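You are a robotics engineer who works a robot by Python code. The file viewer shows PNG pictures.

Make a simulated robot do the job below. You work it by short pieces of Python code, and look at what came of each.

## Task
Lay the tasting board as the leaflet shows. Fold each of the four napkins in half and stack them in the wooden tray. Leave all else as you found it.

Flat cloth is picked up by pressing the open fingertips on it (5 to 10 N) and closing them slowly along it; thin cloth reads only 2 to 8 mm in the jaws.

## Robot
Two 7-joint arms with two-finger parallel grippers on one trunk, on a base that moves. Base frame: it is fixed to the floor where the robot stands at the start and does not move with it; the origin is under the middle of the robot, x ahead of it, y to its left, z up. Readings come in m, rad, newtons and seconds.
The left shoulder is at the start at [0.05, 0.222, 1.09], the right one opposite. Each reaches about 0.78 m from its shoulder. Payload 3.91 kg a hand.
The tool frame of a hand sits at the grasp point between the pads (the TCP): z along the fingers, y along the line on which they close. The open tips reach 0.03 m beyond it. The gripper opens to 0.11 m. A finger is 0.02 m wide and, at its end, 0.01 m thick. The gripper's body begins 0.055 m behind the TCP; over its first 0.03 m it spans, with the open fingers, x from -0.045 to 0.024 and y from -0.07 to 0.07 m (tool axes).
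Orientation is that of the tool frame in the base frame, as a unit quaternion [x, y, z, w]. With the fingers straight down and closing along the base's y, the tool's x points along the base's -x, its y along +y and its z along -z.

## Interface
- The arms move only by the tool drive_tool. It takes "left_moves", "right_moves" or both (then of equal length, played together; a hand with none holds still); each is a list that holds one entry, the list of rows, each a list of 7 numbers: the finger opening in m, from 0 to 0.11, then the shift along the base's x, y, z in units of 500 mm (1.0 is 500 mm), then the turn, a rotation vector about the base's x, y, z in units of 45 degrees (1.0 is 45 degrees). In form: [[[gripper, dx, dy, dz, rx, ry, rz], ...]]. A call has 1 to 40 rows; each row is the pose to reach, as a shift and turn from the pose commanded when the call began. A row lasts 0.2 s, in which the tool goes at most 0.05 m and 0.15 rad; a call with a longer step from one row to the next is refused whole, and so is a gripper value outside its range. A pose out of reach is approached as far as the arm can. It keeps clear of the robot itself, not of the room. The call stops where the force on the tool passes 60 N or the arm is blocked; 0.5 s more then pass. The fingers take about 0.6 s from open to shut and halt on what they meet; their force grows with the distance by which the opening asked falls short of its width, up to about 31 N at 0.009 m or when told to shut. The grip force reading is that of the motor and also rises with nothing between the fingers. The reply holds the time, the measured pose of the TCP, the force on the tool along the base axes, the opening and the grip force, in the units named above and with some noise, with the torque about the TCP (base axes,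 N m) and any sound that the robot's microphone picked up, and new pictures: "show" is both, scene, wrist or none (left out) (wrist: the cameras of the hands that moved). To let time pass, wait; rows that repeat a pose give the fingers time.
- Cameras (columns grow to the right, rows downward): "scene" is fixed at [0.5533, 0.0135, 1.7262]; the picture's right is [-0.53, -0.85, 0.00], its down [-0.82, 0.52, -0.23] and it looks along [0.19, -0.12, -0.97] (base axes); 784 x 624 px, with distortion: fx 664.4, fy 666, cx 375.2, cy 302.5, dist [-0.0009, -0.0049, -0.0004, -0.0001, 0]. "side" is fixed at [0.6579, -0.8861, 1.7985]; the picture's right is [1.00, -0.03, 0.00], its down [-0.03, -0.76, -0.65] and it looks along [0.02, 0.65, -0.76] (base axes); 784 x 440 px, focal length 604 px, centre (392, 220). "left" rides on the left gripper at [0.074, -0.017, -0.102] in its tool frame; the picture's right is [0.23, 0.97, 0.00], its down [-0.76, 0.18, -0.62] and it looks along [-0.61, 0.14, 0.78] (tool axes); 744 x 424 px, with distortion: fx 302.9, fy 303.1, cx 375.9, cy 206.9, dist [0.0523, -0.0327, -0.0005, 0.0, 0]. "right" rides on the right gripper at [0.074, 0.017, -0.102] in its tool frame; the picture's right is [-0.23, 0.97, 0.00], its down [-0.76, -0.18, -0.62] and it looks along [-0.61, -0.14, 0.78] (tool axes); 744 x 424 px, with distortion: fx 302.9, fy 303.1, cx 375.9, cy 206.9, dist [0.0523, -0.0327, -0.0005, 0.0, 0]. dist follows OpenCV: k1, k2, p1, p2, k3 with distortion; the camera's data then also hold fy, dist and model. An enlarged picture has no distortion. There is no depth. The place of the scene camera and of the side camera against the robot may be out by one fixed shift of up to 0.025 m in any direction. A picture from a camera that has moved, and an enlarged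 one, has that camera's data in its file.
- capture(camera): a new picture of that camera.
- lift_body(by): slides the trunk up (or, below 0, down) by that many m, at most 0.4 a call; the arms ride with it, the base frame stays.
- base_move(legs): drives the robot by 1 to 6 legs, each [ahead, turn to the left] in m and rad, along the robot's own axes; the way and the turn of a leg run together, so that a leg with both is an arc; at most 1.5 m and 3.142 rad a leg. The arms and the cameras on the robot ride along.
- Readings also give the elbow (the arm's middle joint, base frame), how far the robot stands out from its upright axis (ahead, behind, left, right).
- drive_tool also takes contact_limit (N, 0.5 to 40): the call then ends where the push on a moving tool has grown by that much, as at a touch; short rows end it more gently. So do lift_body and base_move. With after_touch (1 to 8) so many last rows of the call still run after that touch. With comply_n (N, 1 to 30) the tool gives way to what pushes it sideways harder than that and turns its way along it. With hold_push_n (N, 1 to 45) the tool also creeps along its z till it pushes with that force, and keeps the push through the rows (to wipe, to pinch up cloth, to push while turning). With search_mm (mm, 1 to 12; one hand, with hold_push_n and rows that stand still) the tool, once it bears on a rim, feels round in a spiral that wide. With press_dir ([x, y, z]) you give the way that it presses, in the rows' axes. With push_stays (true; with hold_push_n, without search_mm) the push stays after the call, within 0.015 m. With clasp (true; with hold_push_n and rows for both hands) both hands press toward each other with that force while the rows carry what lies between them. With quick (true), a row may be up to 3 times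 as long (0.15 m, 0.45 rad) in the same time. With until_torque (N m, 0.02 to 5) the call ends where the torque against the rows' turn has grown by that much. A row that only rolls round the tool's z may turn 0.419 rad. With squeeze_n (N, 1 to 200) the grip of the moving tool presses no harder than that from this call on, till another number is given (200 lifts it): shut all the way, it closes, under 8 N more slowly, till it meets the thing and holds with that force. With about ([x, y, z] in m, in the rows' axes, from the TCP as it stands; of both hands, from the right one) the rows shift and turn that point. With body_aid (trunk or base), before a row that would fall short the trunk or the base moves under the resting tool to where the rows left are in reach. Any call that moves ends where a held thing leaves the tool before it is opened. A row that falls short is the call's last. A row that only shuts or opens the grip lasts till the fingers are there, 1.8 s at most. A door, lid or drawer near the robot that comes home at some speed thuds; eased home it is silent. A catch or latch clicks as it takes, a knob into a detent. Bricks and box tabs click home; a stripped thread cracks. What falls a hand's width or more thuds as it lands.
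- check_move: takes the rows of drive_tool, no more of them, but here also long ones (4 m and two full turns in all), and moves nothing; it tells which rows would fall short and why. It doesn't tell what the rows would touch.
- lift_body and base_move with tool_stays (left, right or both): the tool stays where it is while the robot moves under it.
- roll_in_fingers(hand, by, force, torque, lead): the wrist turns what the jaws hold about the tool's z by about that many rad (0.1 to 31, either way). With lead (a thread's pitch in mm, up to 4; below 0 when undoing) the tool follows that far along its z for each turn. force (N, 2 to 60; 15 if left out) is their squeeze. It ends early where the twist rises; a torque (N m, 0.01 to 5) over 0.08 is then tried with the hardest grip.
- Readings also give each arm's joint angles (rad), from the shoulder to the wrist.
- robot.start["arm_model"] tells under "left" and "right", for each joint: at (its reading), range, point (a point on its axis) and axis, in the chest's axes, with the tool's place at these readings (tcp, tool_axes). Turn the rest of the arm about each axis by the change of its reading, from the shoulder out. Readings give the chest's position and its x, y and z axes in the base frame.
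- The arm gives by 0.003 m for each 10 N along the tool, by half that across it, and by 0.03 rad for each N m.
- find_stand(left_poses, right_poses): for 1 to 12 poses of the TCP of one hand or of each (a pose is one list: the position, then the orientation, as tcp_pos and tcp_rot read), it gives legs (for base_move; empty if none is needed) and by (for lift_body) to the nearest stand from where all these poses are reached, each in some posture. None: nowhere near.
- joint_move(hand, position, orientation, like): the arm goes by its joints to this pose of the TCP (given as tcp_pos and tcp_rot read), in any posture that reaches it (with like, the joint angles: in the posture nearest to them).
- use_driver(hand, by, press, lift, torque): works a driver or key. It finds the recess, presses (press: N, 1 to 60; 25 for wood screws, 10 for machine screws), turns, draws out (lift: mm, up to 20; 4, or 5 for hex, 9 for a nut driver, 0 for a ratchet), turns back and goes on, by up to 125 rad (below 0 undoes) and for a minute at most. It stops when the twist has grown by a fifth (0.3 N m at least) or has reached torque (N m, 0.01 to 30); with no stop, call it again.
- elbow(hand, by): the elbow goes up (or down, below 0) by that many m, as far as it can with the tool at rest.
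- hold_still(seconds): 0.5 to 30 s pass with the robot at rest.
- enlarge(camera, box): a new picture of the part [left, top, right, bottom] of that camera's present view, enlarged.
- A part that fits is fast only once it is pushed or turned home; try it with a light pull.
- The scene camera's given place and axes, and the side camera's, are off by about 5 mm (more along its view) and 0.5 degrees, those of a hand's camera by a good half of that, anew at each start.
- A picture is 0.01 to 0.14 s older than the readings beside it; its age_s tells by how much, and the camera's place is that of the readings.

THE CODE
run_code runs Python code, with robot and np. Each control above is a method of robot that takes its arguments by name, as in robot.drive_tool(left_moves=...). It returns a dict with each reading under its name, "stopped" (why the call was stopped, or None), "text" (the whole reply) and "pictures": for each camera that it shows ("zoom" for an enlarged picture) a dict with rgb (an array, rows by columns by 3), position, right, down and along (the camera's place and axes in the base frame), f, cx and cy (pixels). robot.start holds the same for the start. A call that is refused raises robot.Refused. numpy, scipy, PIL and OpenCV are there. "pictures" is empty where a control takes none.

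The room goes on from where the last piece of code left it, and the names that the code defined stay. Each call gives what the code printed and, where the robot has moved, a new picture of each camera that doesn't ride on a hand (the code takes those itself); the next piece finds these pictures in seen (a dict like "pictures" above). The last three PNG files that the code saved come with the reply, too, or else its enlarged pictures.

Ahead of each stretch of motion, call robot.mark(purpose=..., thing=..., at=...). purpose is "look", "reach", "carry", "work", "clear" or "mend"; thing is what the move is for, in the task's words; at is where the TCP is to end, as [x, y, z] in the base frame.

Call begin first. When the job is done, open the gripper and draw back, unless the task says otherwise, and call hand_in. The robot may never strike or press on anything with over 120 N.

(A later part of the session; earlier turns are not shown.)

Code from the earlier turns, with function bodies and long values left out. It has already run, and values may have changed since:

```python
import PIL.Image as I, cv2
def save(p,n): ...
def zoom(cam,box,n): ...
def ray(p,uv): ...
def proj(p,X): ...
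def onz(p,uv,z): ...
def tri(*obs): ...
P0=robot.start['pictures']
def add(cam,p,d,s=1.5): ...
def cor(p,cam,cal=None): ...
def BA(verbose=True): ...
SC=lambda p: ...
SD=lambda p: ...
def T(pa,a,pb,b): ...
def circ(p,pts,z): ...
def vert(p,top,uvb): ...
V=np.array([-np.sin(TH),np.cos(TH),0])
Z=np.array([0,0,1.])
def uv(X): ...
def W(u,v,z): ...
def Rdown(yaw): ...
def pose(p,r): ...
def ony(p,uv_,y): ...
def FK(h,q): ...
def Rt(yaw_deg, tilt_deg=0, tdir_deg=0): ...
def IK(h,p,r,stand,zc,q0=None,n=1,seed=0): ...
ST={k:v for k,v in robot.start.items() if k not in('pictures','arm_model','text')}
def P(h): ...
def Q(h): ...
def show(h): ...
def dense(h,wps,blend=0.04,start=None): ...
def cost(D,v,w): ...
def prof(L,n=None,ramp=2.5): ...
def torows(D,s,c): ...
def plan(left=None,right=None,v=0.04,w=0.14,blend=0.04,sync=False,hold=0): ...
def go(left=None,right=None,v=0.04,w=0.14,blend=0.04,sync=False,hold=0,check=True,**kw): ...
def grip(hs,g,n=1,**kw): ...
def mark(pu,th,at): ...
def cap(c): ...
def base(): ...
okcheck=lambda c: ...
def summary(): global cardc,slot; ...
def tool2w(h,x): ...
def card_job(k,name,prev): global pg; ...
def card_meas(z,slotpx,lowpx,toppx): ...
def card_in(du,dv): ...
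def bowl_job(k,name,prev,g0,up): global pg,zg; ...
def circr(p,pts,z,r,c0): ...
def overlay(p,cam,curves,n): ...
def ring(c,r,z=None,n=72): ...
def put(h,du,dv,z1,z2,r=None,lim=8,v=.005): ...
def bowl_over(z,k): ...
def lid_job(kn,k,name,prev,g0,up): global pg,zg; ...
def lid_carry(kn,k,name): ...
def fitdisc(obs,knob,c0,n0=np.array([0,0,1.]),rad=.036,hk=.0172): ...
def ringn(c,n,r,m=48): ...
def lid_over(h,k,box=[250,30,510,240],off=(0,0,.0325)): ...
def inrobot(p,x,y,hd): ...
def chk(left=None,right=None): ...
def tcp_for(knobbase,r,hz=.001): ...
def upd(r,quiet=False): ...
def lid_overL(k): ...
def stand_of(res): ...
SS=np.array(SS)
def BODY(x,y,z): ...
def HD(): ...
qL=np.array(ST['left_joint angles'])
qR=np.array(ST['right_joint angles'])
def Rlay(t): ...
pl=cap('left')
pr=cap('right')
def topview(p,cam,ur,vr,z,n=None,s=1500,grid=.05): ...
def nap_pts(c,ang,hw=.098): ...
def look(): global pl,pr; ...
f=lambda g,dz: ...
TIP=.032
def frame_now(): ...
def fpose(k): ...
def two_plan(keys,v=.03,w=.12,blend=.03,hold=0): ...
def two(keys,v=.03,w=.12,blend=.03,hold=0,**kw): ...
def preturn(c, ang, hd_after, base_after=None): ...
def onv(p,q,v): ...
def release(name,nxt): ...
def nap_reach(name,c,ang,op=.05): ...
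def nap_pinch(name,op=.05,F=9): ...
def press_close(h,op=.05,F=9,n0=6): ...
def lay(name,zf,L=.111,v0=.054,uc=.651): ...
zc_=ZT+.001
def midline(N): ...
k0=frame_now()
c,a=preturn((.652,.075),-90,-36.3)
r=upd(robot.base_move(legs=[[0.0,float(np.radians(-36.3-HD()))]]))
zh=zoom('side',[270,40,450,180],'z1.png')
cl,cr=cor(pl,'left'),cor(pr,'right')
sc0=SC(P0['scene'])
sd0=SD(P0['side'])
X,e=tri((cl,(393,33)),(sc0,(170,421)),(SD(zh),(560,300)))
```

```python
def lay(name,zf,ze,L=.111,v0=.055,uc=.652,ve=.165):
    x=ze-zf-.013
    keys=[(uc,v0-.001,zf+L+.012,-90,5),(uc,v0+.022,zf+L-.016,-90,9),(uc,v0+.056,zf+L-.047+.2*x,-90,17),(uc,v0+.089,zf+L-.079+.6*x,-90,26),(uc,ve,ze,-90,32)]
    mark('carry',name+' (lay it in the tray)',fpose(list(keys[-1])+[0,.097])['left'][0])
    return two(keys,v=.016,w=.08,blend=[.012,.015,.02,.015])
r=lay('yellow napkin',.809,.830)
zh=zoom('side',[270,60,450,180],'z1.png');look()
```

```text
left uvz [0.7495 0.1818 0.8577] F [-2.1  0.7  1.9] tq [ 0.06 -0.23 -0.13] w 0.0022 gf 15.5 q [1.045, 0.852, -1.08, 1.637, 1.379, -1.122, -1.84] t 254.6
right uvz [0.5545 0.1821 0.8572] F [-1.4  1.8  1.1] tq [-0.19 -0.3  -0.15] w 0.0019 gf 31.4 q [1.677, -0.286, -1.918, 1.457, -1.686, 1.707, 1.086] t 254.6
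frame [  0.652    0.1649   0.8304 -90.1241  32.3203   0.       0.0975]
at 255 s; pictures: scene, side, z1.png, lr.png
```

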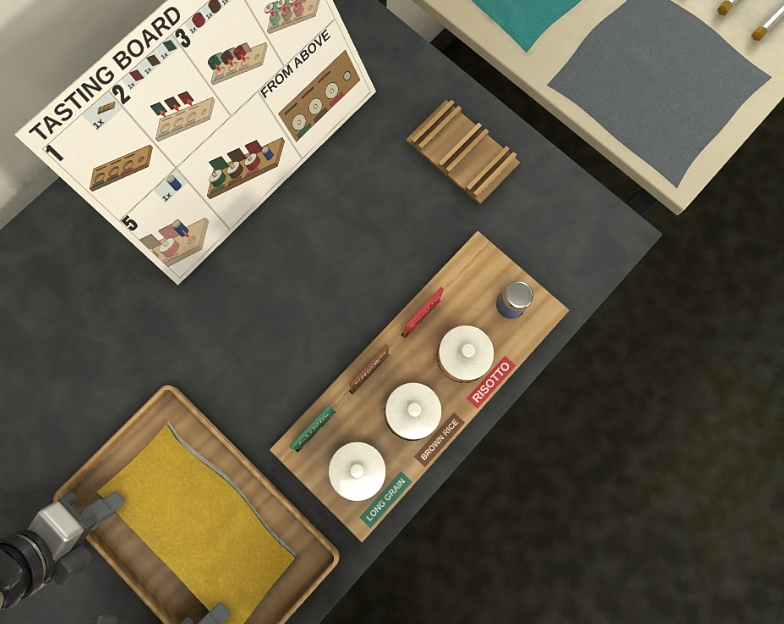

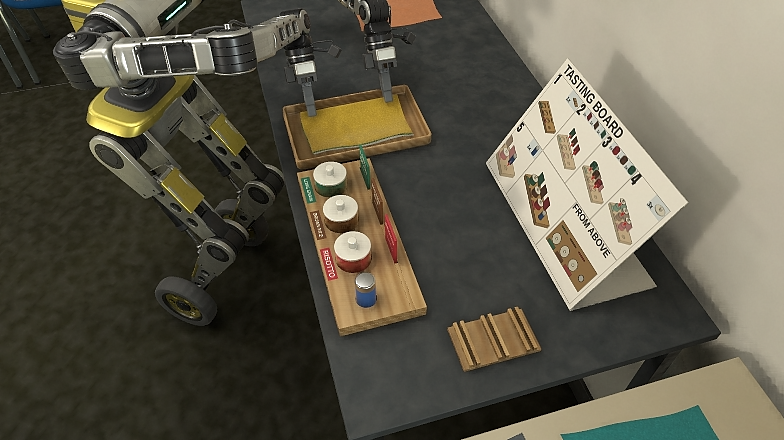

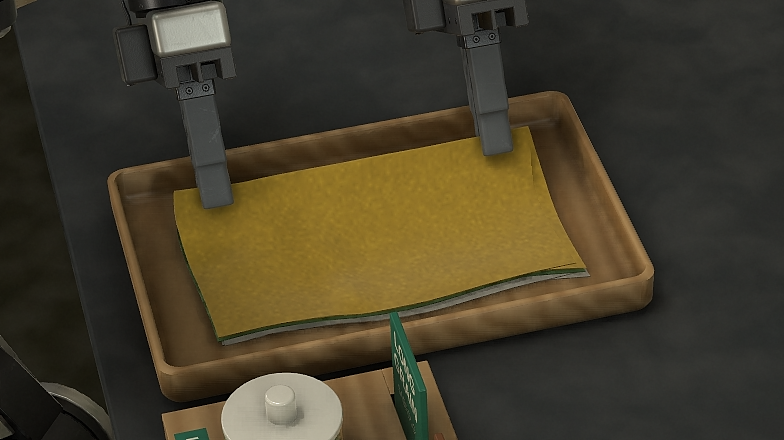

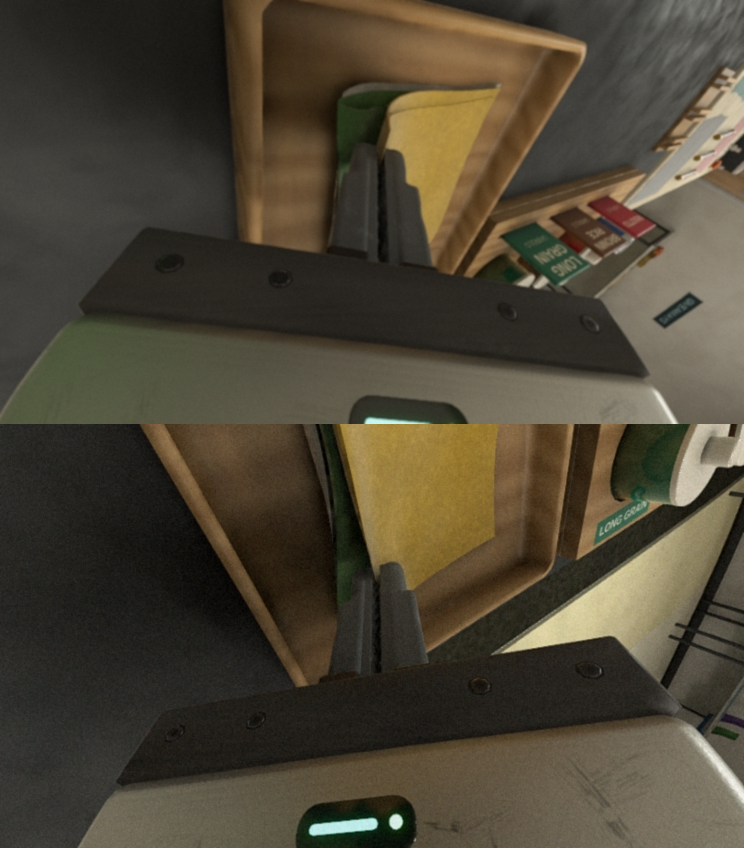

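```python
im=P0['left']['rgb'].astype(float);im=np.clip((im/255)**.5*255,0,255).astype(np.uint8)
q=dict(P0['left']);q['rgb']=im
overlay(q,'left',[(np.array([W(u,v,z) for z in np.arange(0,.8,.05)]),(255,0,0)) for u,v in((.49,.755),(.53,.755),(.49,.795))],'z1.png')
a=np.array(I.open('z1.png'))[0:130,520:744];I.fromarray(a).resize((896,520),I.LANCZOS).save('z1.png')
A=SS[(SS[:,1]<.85)&(SS[:,0]<.6)&(SS[:,1]>.45)];print(sorted(set(map(lambda b:tuple(np.round(b,2)),A.tolist()))))
oa,ob,orr=nap_pts((.9025,.6625),.9)
print(stand_of(robot.find_stand(left_poses=[pose(oa+Z*.831,orr)],right_poses=[pose(ob+Z*.831,orr)])))
for stp in ((.316,.53,7),(.318,.55,4)):
    a=IK('left',oa+Z*.828,orr,stp,1.09,qL)[0];b=IK('right',ob+Z*.828,orr,stp,1.09,qR)[0];print(stp,*a,'|',*b)
```

```text
[(np.float64(0.22), np.float64(0.57), np.float64(-41.5), np.float64(0.1)), (np.float64(0.22), np.float64(0.57), np.float64(48.4), np.float64(0.1)), (np.float64(0.28), np.float64(0.48), np.float64(18.5), np.float64(0.0)), (np.float64(0.28), np.float64(0.48), np.float64(18.5), np.float64(0.1))]
(array([0.7451, 1.0718]), np.float64(-51.8), 0.1)
(0.316, 0.53, 7) 0.0 0.55 [ 1.44  0.21 -1.58  0.66  1.52 -1.45 -1.22] [0.62 0.83 1.05] | 0.0001 0.35 [ 1.46 -0.05 -1.65  0.57 -1.57  1.44 -0.84] [0.68 0.39 1.06]
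(0.318, 0.55, 4) 0.0 0.56 [ 1.45  0.3  -1.61  0.82  1.54 -1.44 -1.11] [0.63 0.87 1.06] | 0.0001 0.32 [ 1.46 -0.08 -1.65  0.55 -1.57  1.44 -0.89] [0.67 0.4  1.06]
at 255 s; pictures: scene, side, z1.png
```

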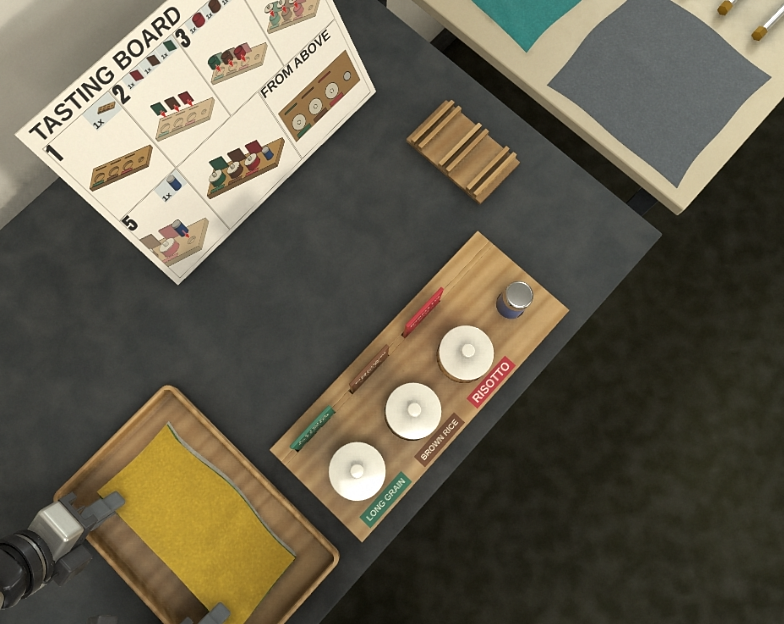

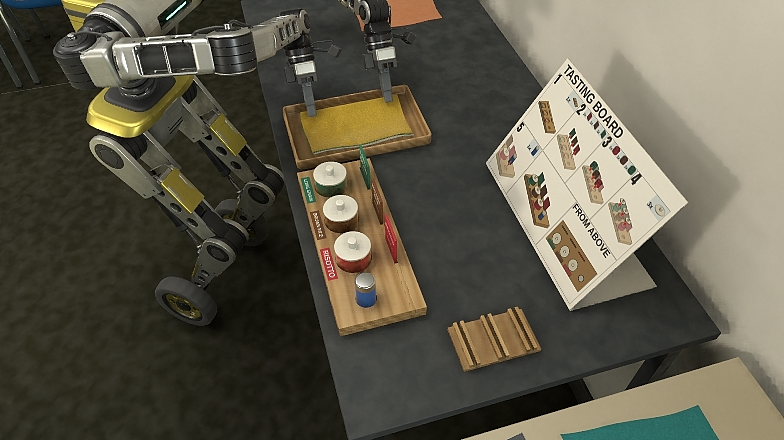

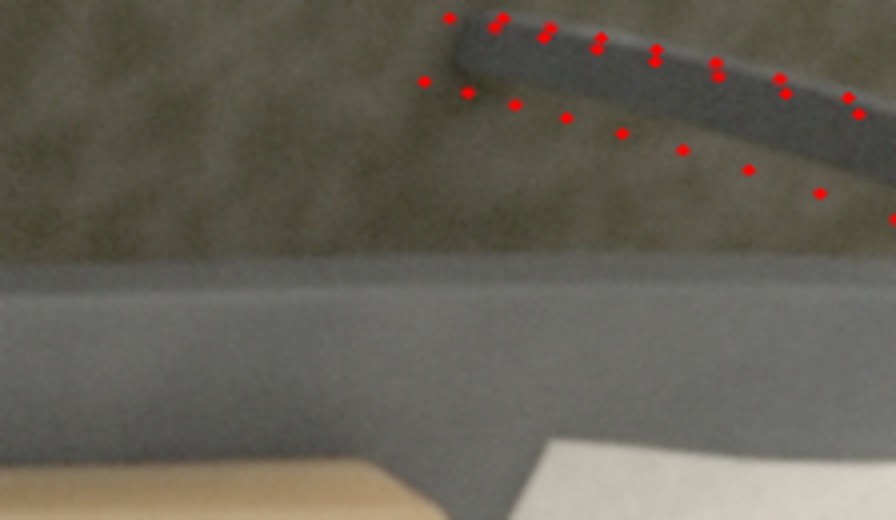

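```python
r=release('yellow napkin',(.645,.12,.94,-42.5,0,.05,.098))
def kturn(tu,tv,th):
    b=uv(ST['chest position'])[:2];h=np.radians(HD());t=np.radians(th)
    d=np.linalg.solve(np.array([[np.cos(h),np.cos(t)],[np.sin(h),np.sin(t)]]),np.array([tu,tv])-b)
    return [[float(d[0]),0.0],[0.0,float(t-h)],[float(d[1]),0.0]]
legs=kturn(.314,.532,6.5);print(legs)
mark('reach','orange napkin',oa+Z*.832)
r=upd(robot.base_move(legs=legs));base();print(frame_now())
look();zh=zoom('side',[270,60,450,180],'z1.png')
```

```text
left uvz [0.7114 0.1922 0.9725] F [1.2 0.1 1.1] tq [ 0.03 -0.02 -0.23] w 0.0496 gf 0.1 q [1.552, 0.613, -1.318, 1.518, 1.538, -1.813, -0.771] t 258.5
right uvz [0.5788 0.0476 0.9719] F [-0.9  1.2 -0.8] tq [-0.15 -0.14 -0.17] w 0.0511 gf 0.0 q [1.714, 0.25, -1.552, 1.388, -1.435, 1.651, -0.323] t 258.5
frame [  0.645    0.12     0.9402 -42.6003   0.0193   0.05     0.0982]
[[-0.2450618616600063, 0.0], [0.0, 0.7551348739213164], [0.29984486327207616, 0.0]]
NOTE: ["stopped in leg 3: the robot was blocked (the scanner: something stands in the base's way); the commanded pose is now the measured one"]
base uv [0.3058 0.5316 0.    ] head 6.778751191107606 chest [0.1634, 0.5866, 1.0945] [0.55, 0.29, 0.45, 0.34]
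[0.7771 0.6584 0.9398 0.9493 0.1129 0.05   0.0979]
at 268 s; pictures: scene, side, lr.png, z1.png
```

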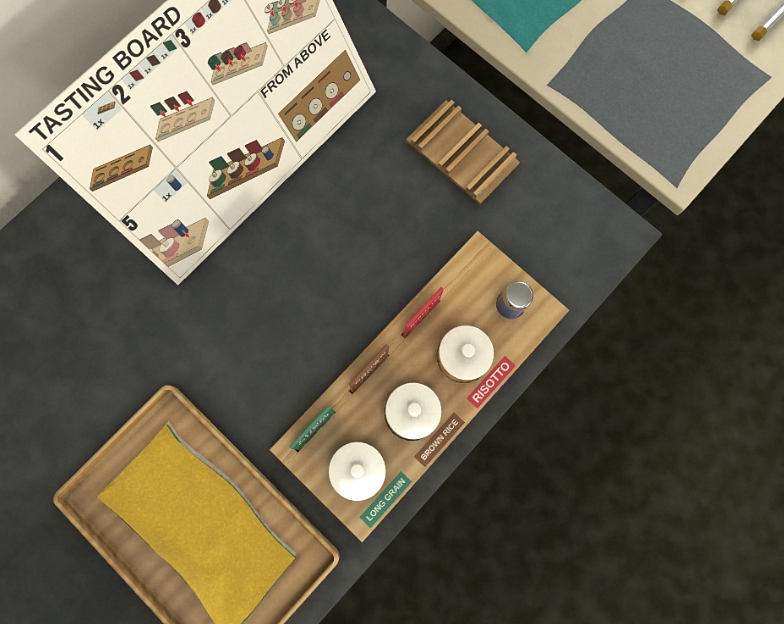

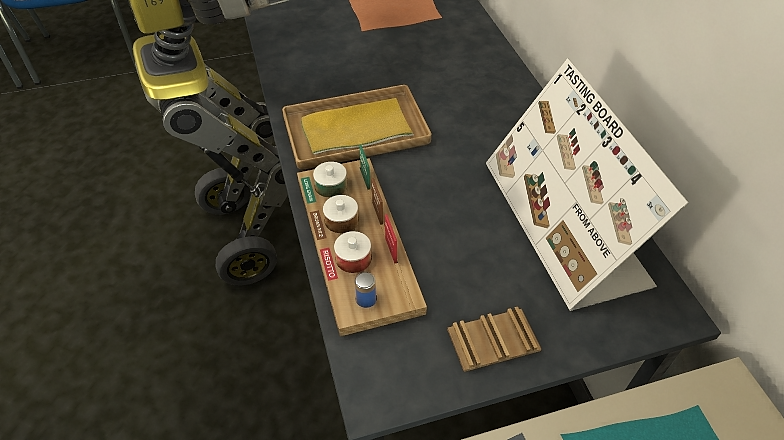

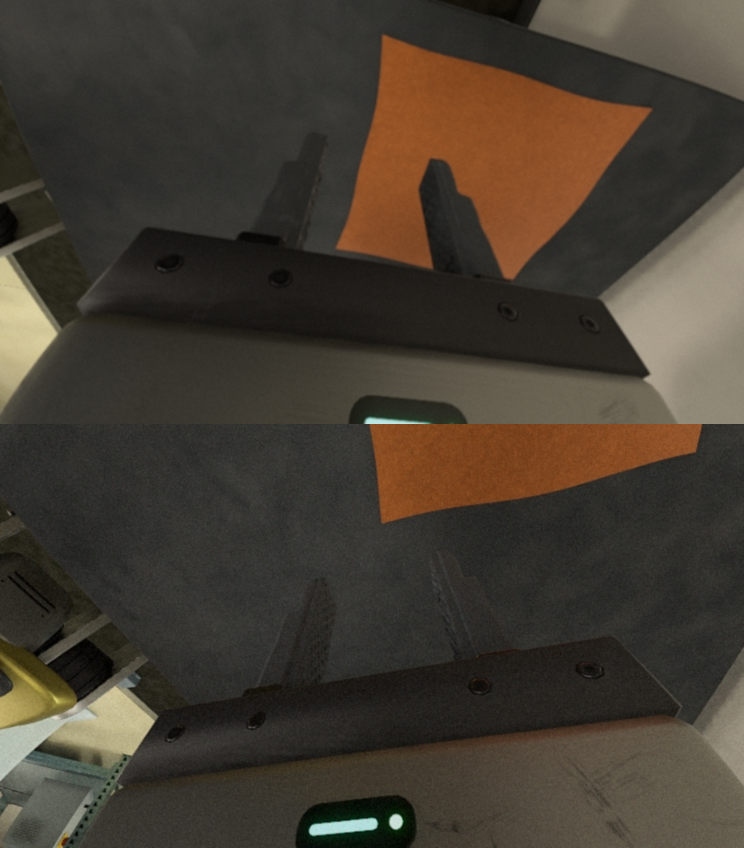

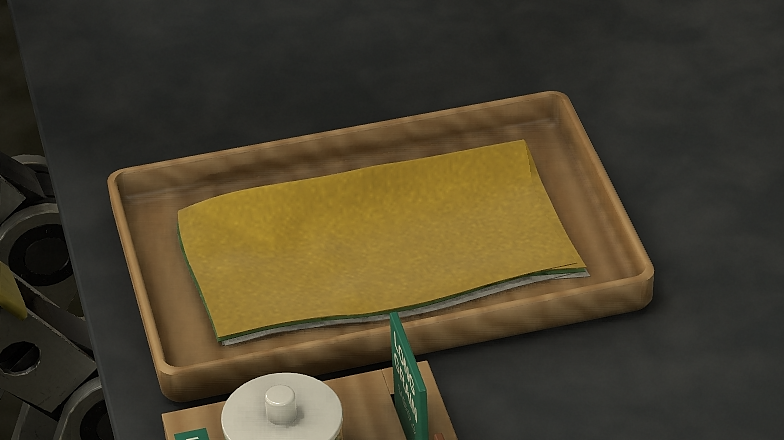

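```python
cl,cr=cor(pl,'left'),cor(pr,'right')
O=dict(NL=uv(onz(cl,(382,35),zc_)),FL=uv(onz(cl,(652,109),zc_)),NR=uv(onz(cr,(382,99),zc_)),FR=uv(onz(cr,(695,28),zc_)));print(O,midline(O))
stp=(*uv(ST['chest position'])[:2],HD());print(stp)
for zc in (1.094,1.04):
    for tl_ in (0,6):
        a=IK('left',oa+Z*.828,orr,stp,zc,qL)[0];b=IK('right',ob+Z*.828-V*.032*np.sin(np.radians(tl_)),Rt(-89.1,tl_,90.9),stp,zc,qR)[0];print(zc,tl_,*a[:3],'|',*b[:3])
for tl_ in (0,6):
    print(tl_,chk(left=[(oa+Z*.885,orr),(oa+Z*.826,orr)],right=[(ob+Z*.885,Rt(-89.1,tl_,90.9)),(ob+Z*.826,Rt(-89.1,tl_,90.9))]))
```

```text
{'NL': array([0.7716, 0.7914, 0.799 ]), 'FL': array([1.0249, 0.793 , 0.799 ]), 'NR': array([0.7763, 0.5418, 0.799 ]), 'FR': array([1.0279, 0.5431, 0.799 ])} (array([0.9002, 0.6673]), np.float64(0.8859726383436078))
(np.float64(0.3043384284151557), np.float64(0.5274251046260438), np.float64(6.778751191107606))
1.094 0 0.0001 0.45 [ 1.43  0.13 -1.52  0.48  1.48 -1.46 -1.32] | 0.0006 0.22 [ 1.44 -0.18 -1.59  0.29 -1.61  1.44 -0.99]
1.094 6 0.0001 0.45 [ 1.43  0.13 -1.52  0.48  1.48 -1.46 -1.32] | 0.0001 0.36 [ 1.44 -0.04 -1.6   0.51 -1.53  1.38 -0.93]
1.04 0 0.0 0.48 [ 1.54  0.17 -1.61  0.56  1.59 -1.53 -1.28] | 0.0002 0.28 [ 1.55 -0.13 -1.65  0.42 -1.51  1.52 -0.93]
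1.04 6 0.0 0.48 [ 1.54  0.17 -1.61  0.56  1.59 -1.53 -1.28] | 0.0 0.4 [ 1.55 -0.   -1.64  0.59 -1.44  1.45 -0.88]
0 every row is in reach
6 every row is in reach
at 268 s; pictures: scene, side
```

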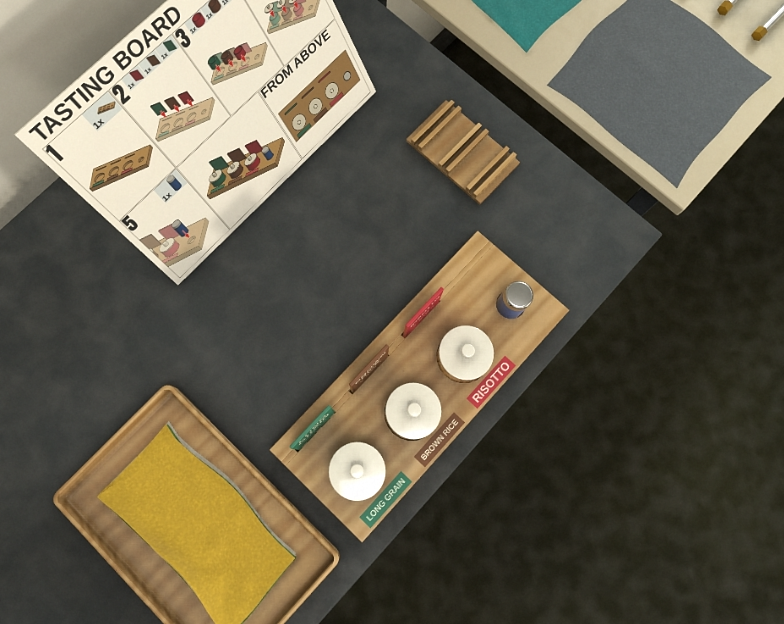

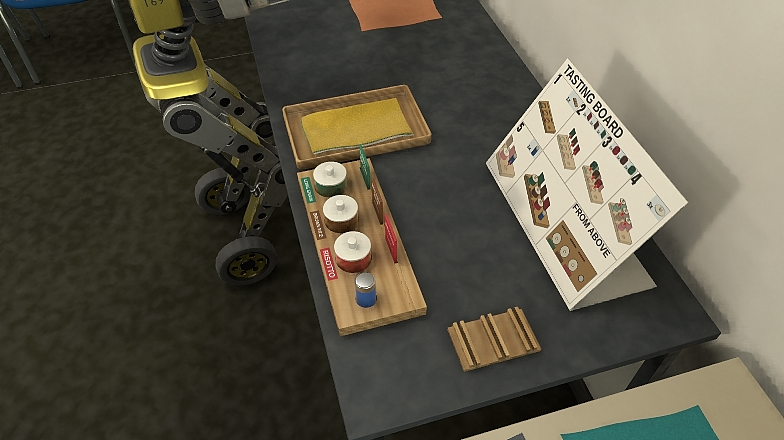

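```python
oa,ob,orr=nap_pts((.9018,.6625),.9)
orR=Rt(-89.1,4,90.9);tb=ob+Z*(.8012+.0006)-orR.apply([0,0,TIP])
mark('reach','orange napkin',oa+Z*.8312)
go(left=[(oa+Z*.885,orr,.05),(oa+Z*.8335,orr,.05)],right=[(tb+Z*.052,orR,.05),(tb,orR,.05)],sync=True,blend=.035)
mark('work','orange napkin (pinch at its middle line)',P('right'))
r=press_close('right')
if ST['right_grip_width']>.001 and ST['right_gripper_force']>10:
    r=press_close('left')
look()
```

```text
left uvz [0.9001 0.7599 0.8339] F [-0.8  0.4  0.2] tq [ 0.03 -0.2  -0.18] w 0.0496 gf 0.1 q [1.4, 0.143, -1.382, 0.517, 1.342, -1.504, -1.306] t 270.3
right uvz [0.903  0.5627 0.8337] F [-0.7  0.9 -0.3] tq [-0.18 -0.16 -0.05] w 0.0511 gf 0.1 q [1.452, -0.079, -1.614, 0.466, -1.541, 1.41, -0.929] t 270.3
right uvz [0.9032 0.5623 0.8319] F [-2.7 -1.7  8.9] tq [-0.14 -0.09 -0.08] w 0.05 gf 0.0 q [1.447, -0.093, -1.614, 0.435, -1.541, 1.408, -0.942] t 271.6
right uvz [0.9035 0.5634 0.8319] F [-3.  -1.7  9.3] tq [ 0.08 -0.14 -0.21] w 0.0022 gf 14.2 q [1.447, -0.087, -1.614, 0.447, -1.541, 1.401, -0.937] t 280.8
left uvz [0.8996 0.7605 0.8312] F [-0.7  1.8  8.5] tq [-0.11 -0.13 -0.21] w 0.0496 gf 0.3 q [1.395, 0.136, -1.382, 0.501, 1.337, -1.497, -1.312] t 282.2
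left uvz [0.9001 0.76   0.8311] F [-1.6  1.   9.3] tq [ 0.08 -0.31 -0.22] w 0.0019 gf 28.9 q [1.393, 0.14, -1.377, 0.51, 1.333, -1.492, -1.312] t 286.8
at 287 s; pictures: scene, side, lr.png
```

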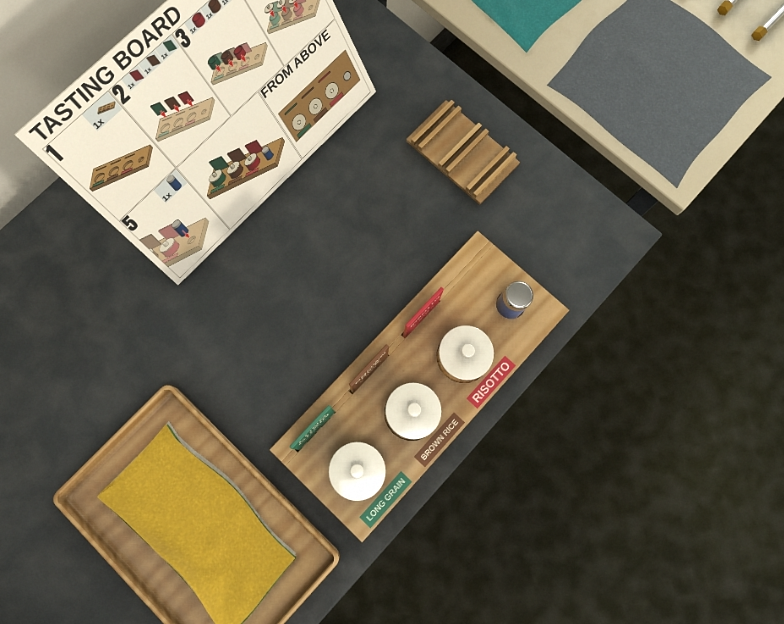

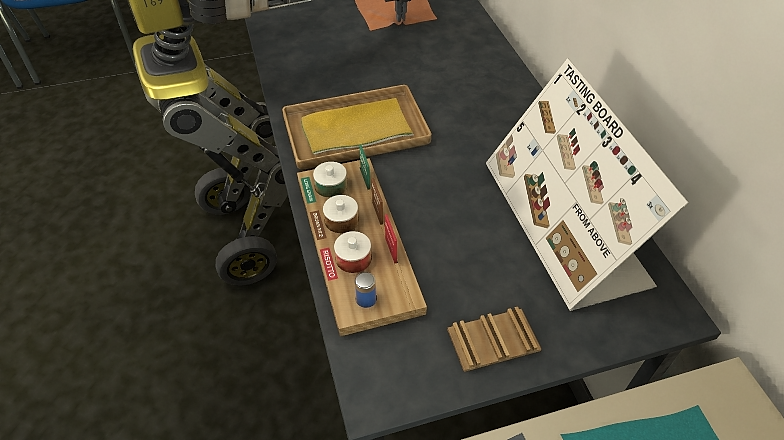

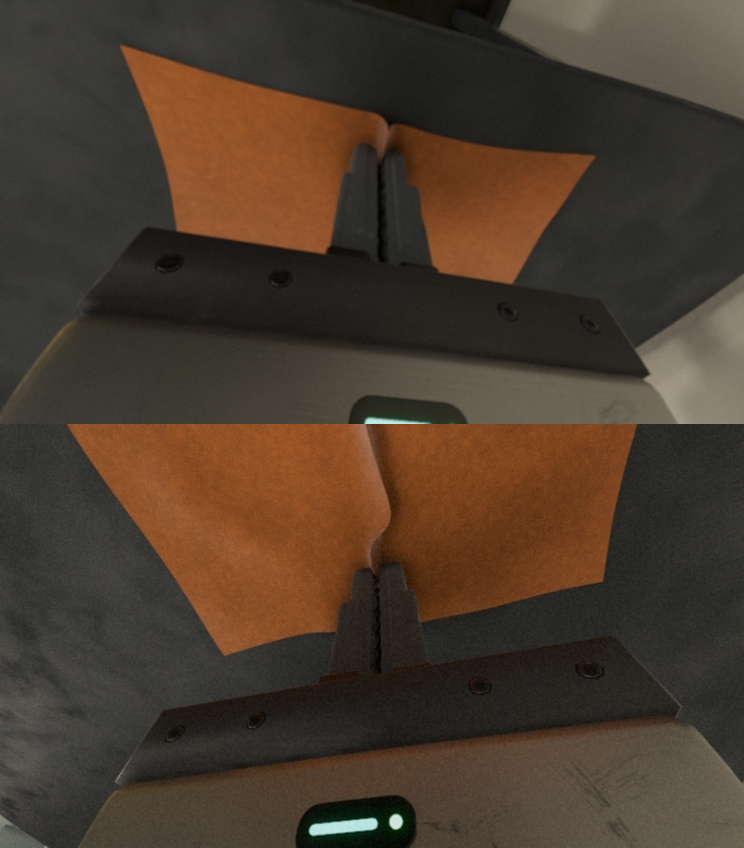

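```python
def two_plan(keys,v=.03,w=.12,blend=.03,hold=0):
    K=[frame_now()]
    for k in keys: K.append(np.array([K[-1][i] if i>=len(k) or k[i] is None else k[i] for i in range(7)],float))
    K=np.array(K);out=[K[0]]
    for i in range(1,len(K)-1):
        b=blend[i-1] if np.ndim(blend) else blend
        la=max(np.linalg.norm(K[i,:3]-K[i-1,:3]),1e-9);lb=max(np.linalg.norm(K[i+1,:3]-K[i,:3]),1e-9)
        A=K[i]+(K[i-1]-K[i])*min(.5,b/la);B=K[i]+(K[i+1]-K[i])*min(.5,b/lb)
        out+=list(np.linspace(out[-1],A,15)[1:]);out+=[(1-t)**2*A+2*t*(1-t)*K[i]+t*t*B for t in np.linspace(0,1,15)[1:]]
    out+=list(np.linspace(out[-1],K[-1],15)[1:]);ps=[fpose(k) for k in out];Ds={}
    for h in('left','right'):
        D_=np.array([np.r_[p[h][0]-P(h),(p[h][1]*Q(h).inv()).as_rotvec(),k[5]] for p,k in zip(ps,out)])
        D_[:,:6]-=np.outer(np.linspace(1,0,len(D_)),D_[0,:6].copy());Ds[h]=D_
    c=np.maximum(cost(Ds['left'],v,w),cost(Ds['right'],v,w));s=prof(c.sum())
    rows={h:torows(Ds[h],s,c) for h in Ds}
    return {h+'_moves':[r+[r[-1]]*hold] for h,r in rows.items()}
k0=frame_now();print(k0)
c,a=preturn((.652,.078),-90,-36.3,(.212,.353));print(c,a)
mark('work','orange napkin (lift so that it folds in half)',fpose([c[0],c[1],.96,a,5,0,k0[6]])['left'][0])
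r=two([(k0[0]-.02,k0[1],.93),(c[0],c[1],.968,a,5)],v=.025,blend=.04)
assert min(ST['left_grip_width'],ST['right_grip_width'])>.001 and not r['stopped']
legs=kturn(.212,.353,-36.3);print(legs)
mark('carry','orange napkin to the tray',W(.75,.078,.99))
r=upd(robot.base_move(legs=legs));base();print(frame_now())
look();zh=zoom('side',[270,40,450,180],'z1.png')
```

```text
[0.902  0.6629 0.7995 0.9209 0.5257 0.     0.0973]
[0.8121 0.6267] -46.9212488088924
left uvz [0.8813 0.6963 0.9947] F [-0.9  0.9  0.7] tq [-0.02 -0.13 -0.35] w 0.0019 gf 29.3 q [1.611, 0.187, -1.267, 0.824, 1.414, -1.752, -1.876] t 290.2
right uvz [0.7393 0.5619 0.9948] F [-0.  -0.1 -0.8] tq [ 0.18 -0.06 -0.34] w 0.0022 gf 13.6 q [1.787, 0.251, -1.56, 1.559, -1.422, 1.691, 0.677] t 290.2
frame [  0.8119   0.6271   0.9628 -46.5311   4.397    0.       0.0977]
[[-0.2858002733122114, 0.0], [0.0, -0.7518660459322567], [0.23768959241413332, 0.0]]
base uv [0.2118 0.3501 0.    ] head -36.53685812078263 chest [0.119, 0.391, 1.0978] [0.66, 0.29, 0.33, 0.33]
[  0.6499   0.0723   0.9623 -89.992    4.4466   0.       0.0978]
at 298 s; pictures: scene, side, lr.png, z1.png
```

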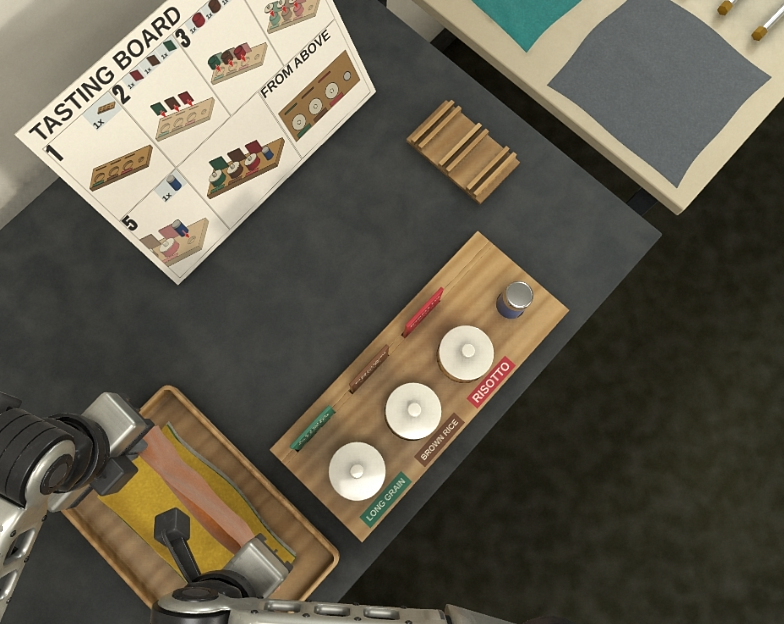

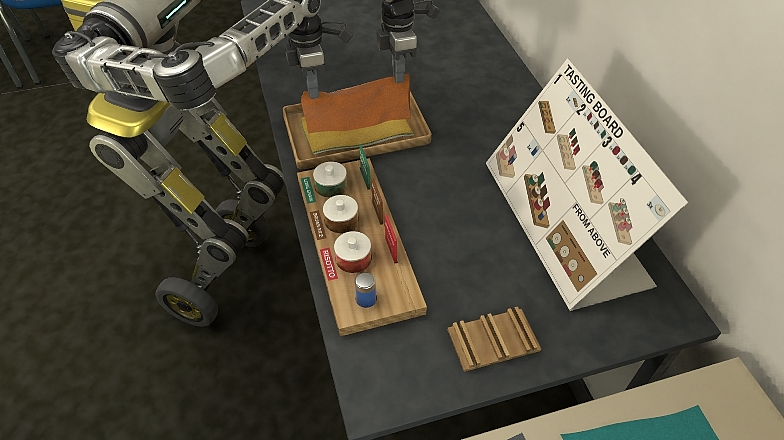

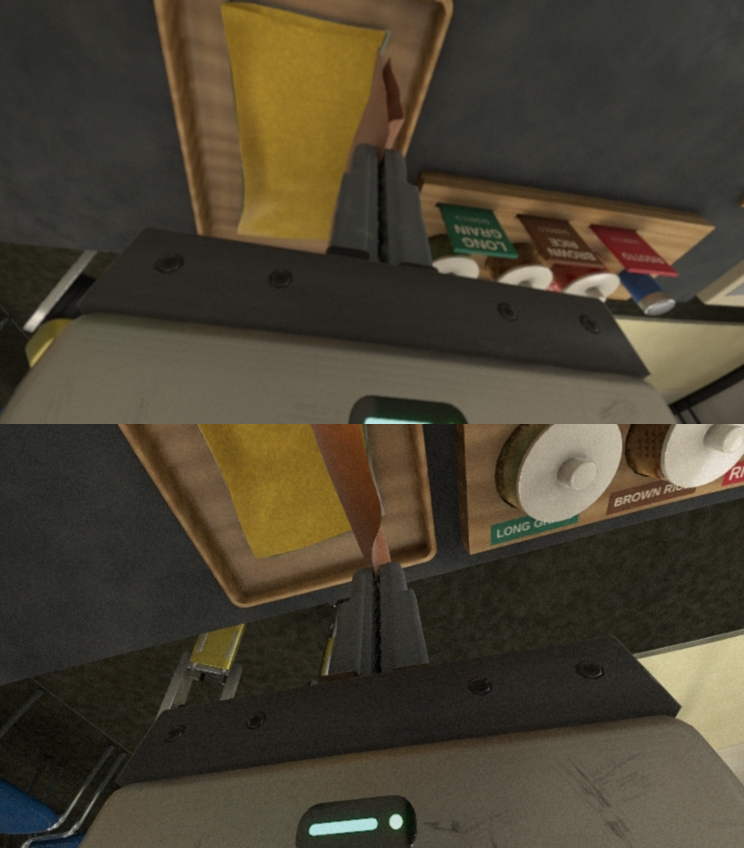

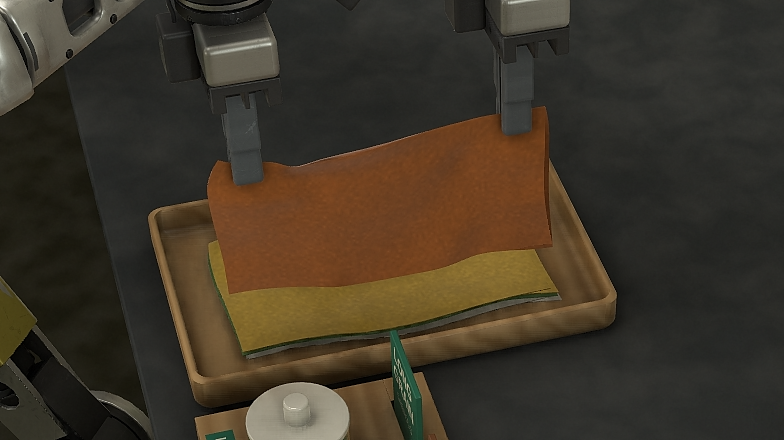

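```python
cl=cor(pl,'left');X,e=tri((cl,(221,4)),(SC(P0['scene']),(98.5,495)));print('stack far fold corner',uv(X),e)
zf,ze,L_,v0,uc,ve=.811,.837,.111,.056,.652,.165;x=ze-zf-.013
keys=[(uc,v0-.001,zf+L_+.012,-90,5,0,.099),(uc,v0+.022,zf+L_-.016,-90,9),(uc,v0+.056,zf+L_-.047+.2*x,-90,17),(uc,v0+.089,zf+L_-.079+.6*x,-90,26),(uc,ve,ze,-90,32)]
mark('carry','orange napkin (lay it in the tray)',fpose(list(keys[-1])+[0,.099])['left'][0])
r=two(keys,v=.016,w=.08,blend=[.012,.015,.02,.015])
zh=zoom('side',[270,60,450,180],'z1.png');look()
```

```text
stack far fold corner [0.775  0.1823 0.8226] [0.0014, 0.0014]
left uvz [0.7509 0.182  0.8643] F [-3.2 -1.1  0.9] tq [ 0.09 -0.25 -0.08] w 0.0022 gf 28.8 q [1.08, 0.864, -1.122, 1.637, 1.405, -1.108, -1.84] t 301.3
right uvz [0.5533 0.1812 0.8644] F [-0.8  0.  -0.3] tq [ 0.13 -0.29 -0.25] w 0.0022 gf 14.4 q [1.651, -0.271, -1.883, 1.473, -1.717, 1.74, 1.093] t 301.3
frame [  0.6521   0.1647   0.8372 -89.7787  31.9435   0.       0.0988]
at 301 s; pictures: scene, side, z1.png, lr.png
```

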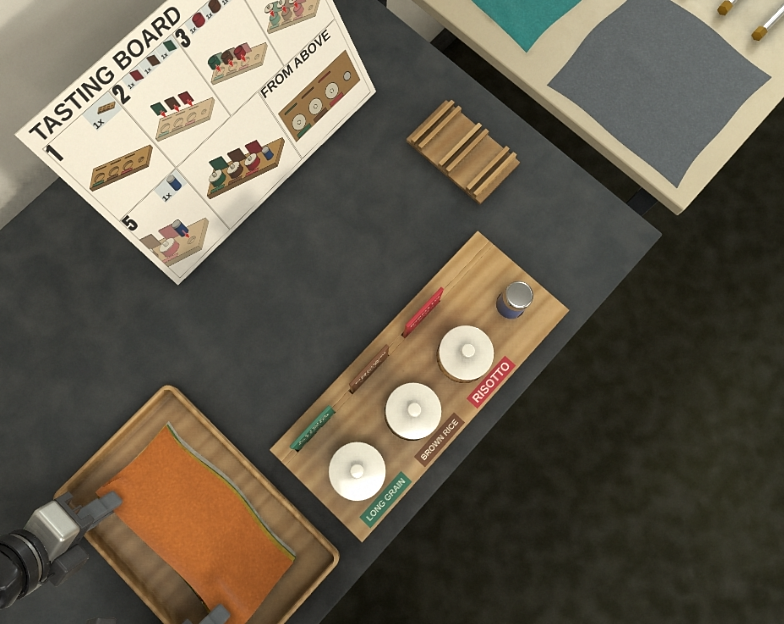

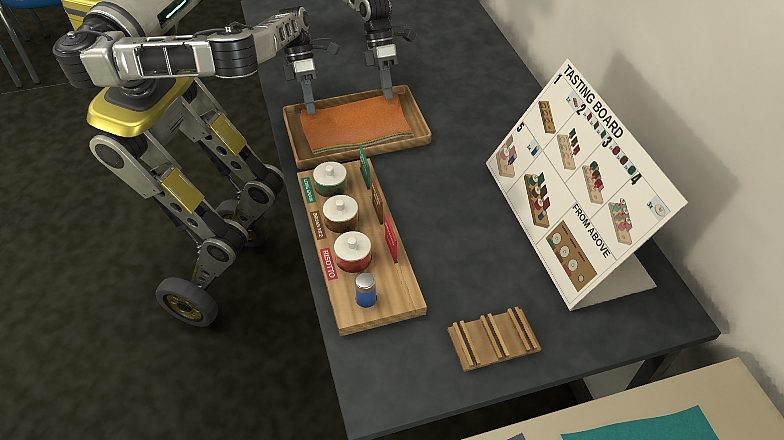

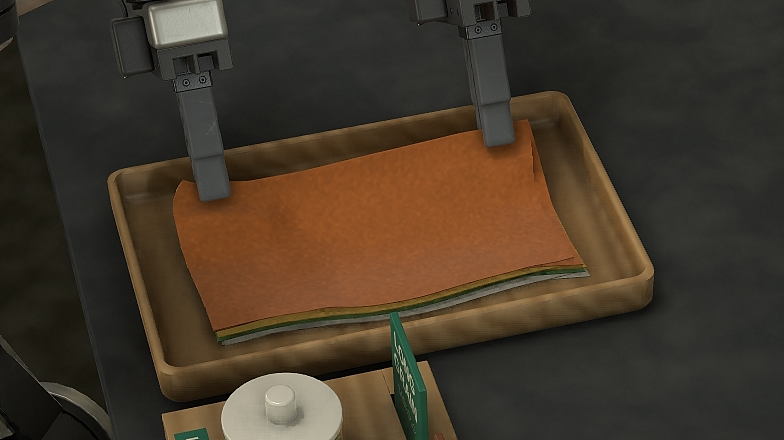

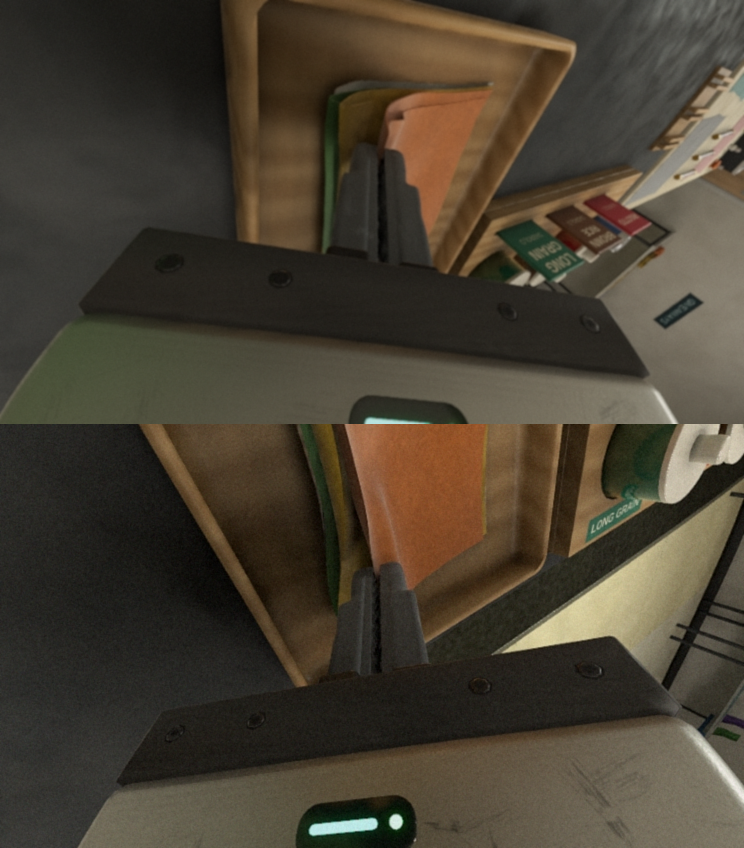

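```python
r=release('orange napkin',(.58,.17,.975,-60,0,.07,.105))
zh=zoom('side',[270,60,450,180],'z1.png');zb_=zoom('side',[280,130,450,340],'z2.png');look()
```

```text
left uvz [0.6713 0.2232 1.0068] F [-0.8  1.6  1.9] tq [-0.19 -0.22 -0.35] w 0.0684 gf 0.1 q [1.653, 0.717, -1.346, 1.742, 1.681, -1.834, -0.937] t 304.8
right uvz [0.4889 0.1176 1.0077] F [-1.3  1.1 -1.6] tq [-0.07 -0.25 -0.15] w 0.0684 gf 0.0 q [1.737, 0.34, -1.407, 1.855, -1.356, 1.735, 0.38] t 304.8
frame [  0.5801   0.1704   0.9753 -59.9269   0.0438   0.07     0.1055]
at 305 s; pictures: scene, side, z1.png, z2.png, lr.png
```

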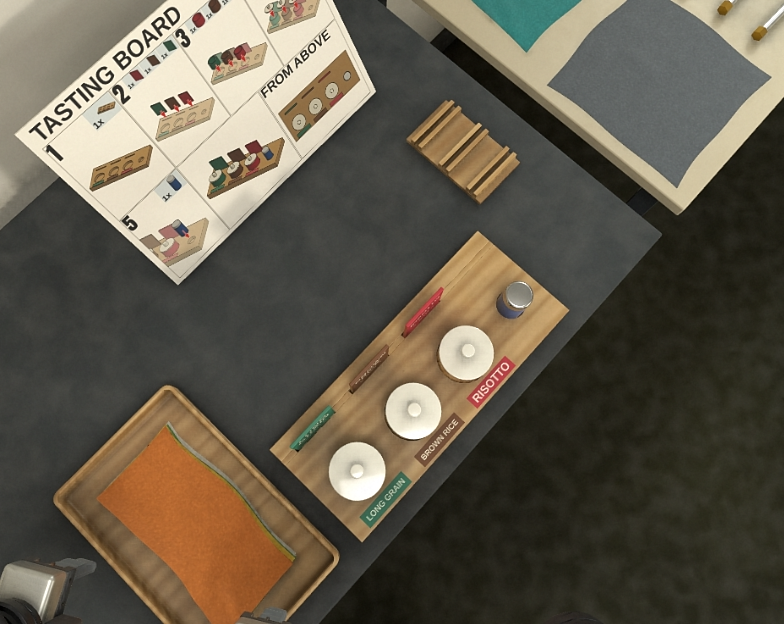

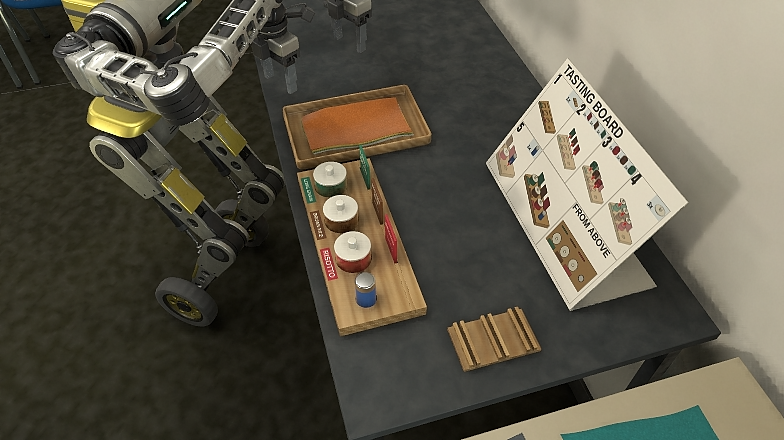

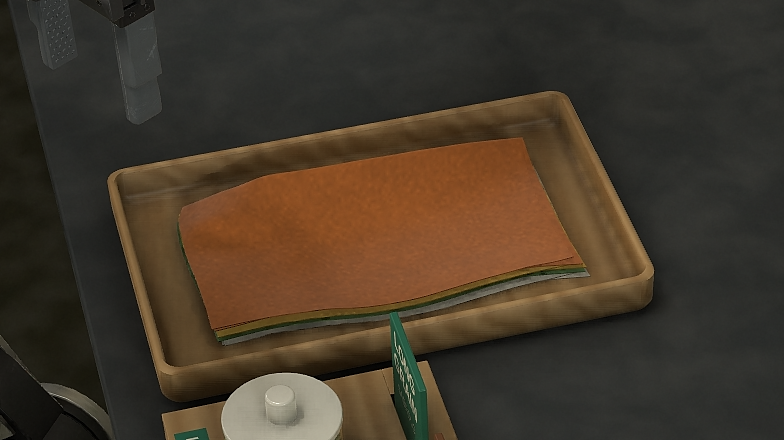

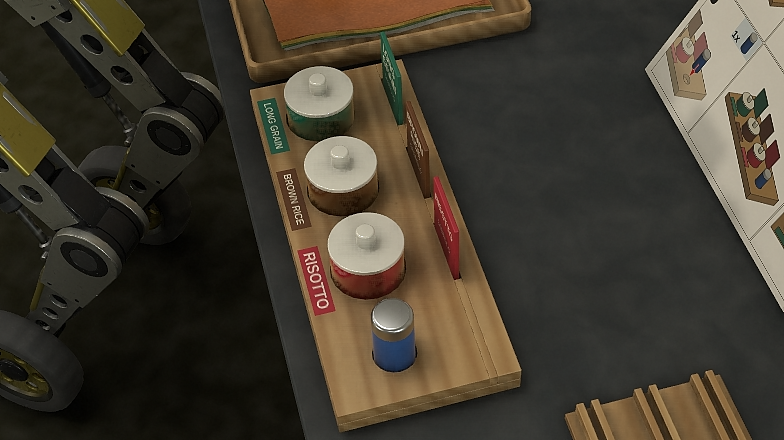

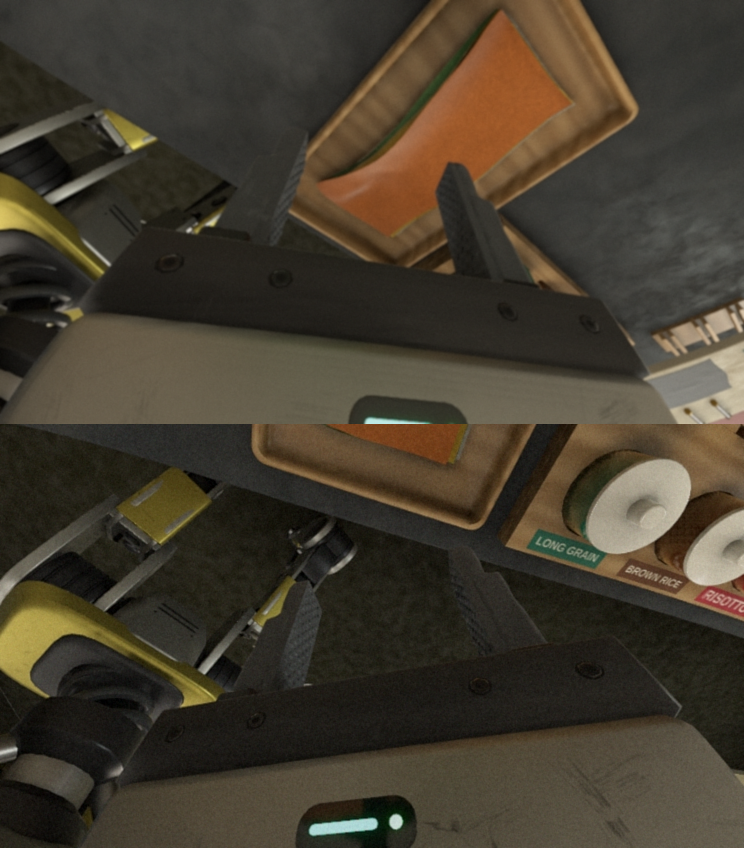

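```python
zf1=zoom('left',[300,0,620,250],'z1.png');zf2=zoom('scene',[70,400,320,624],'z2.png');zf3=zoom('side',[290,85,425,160],'z3.png')
```

```text
at 305 s; pictures: z1.png, z2.png, z3.png
```

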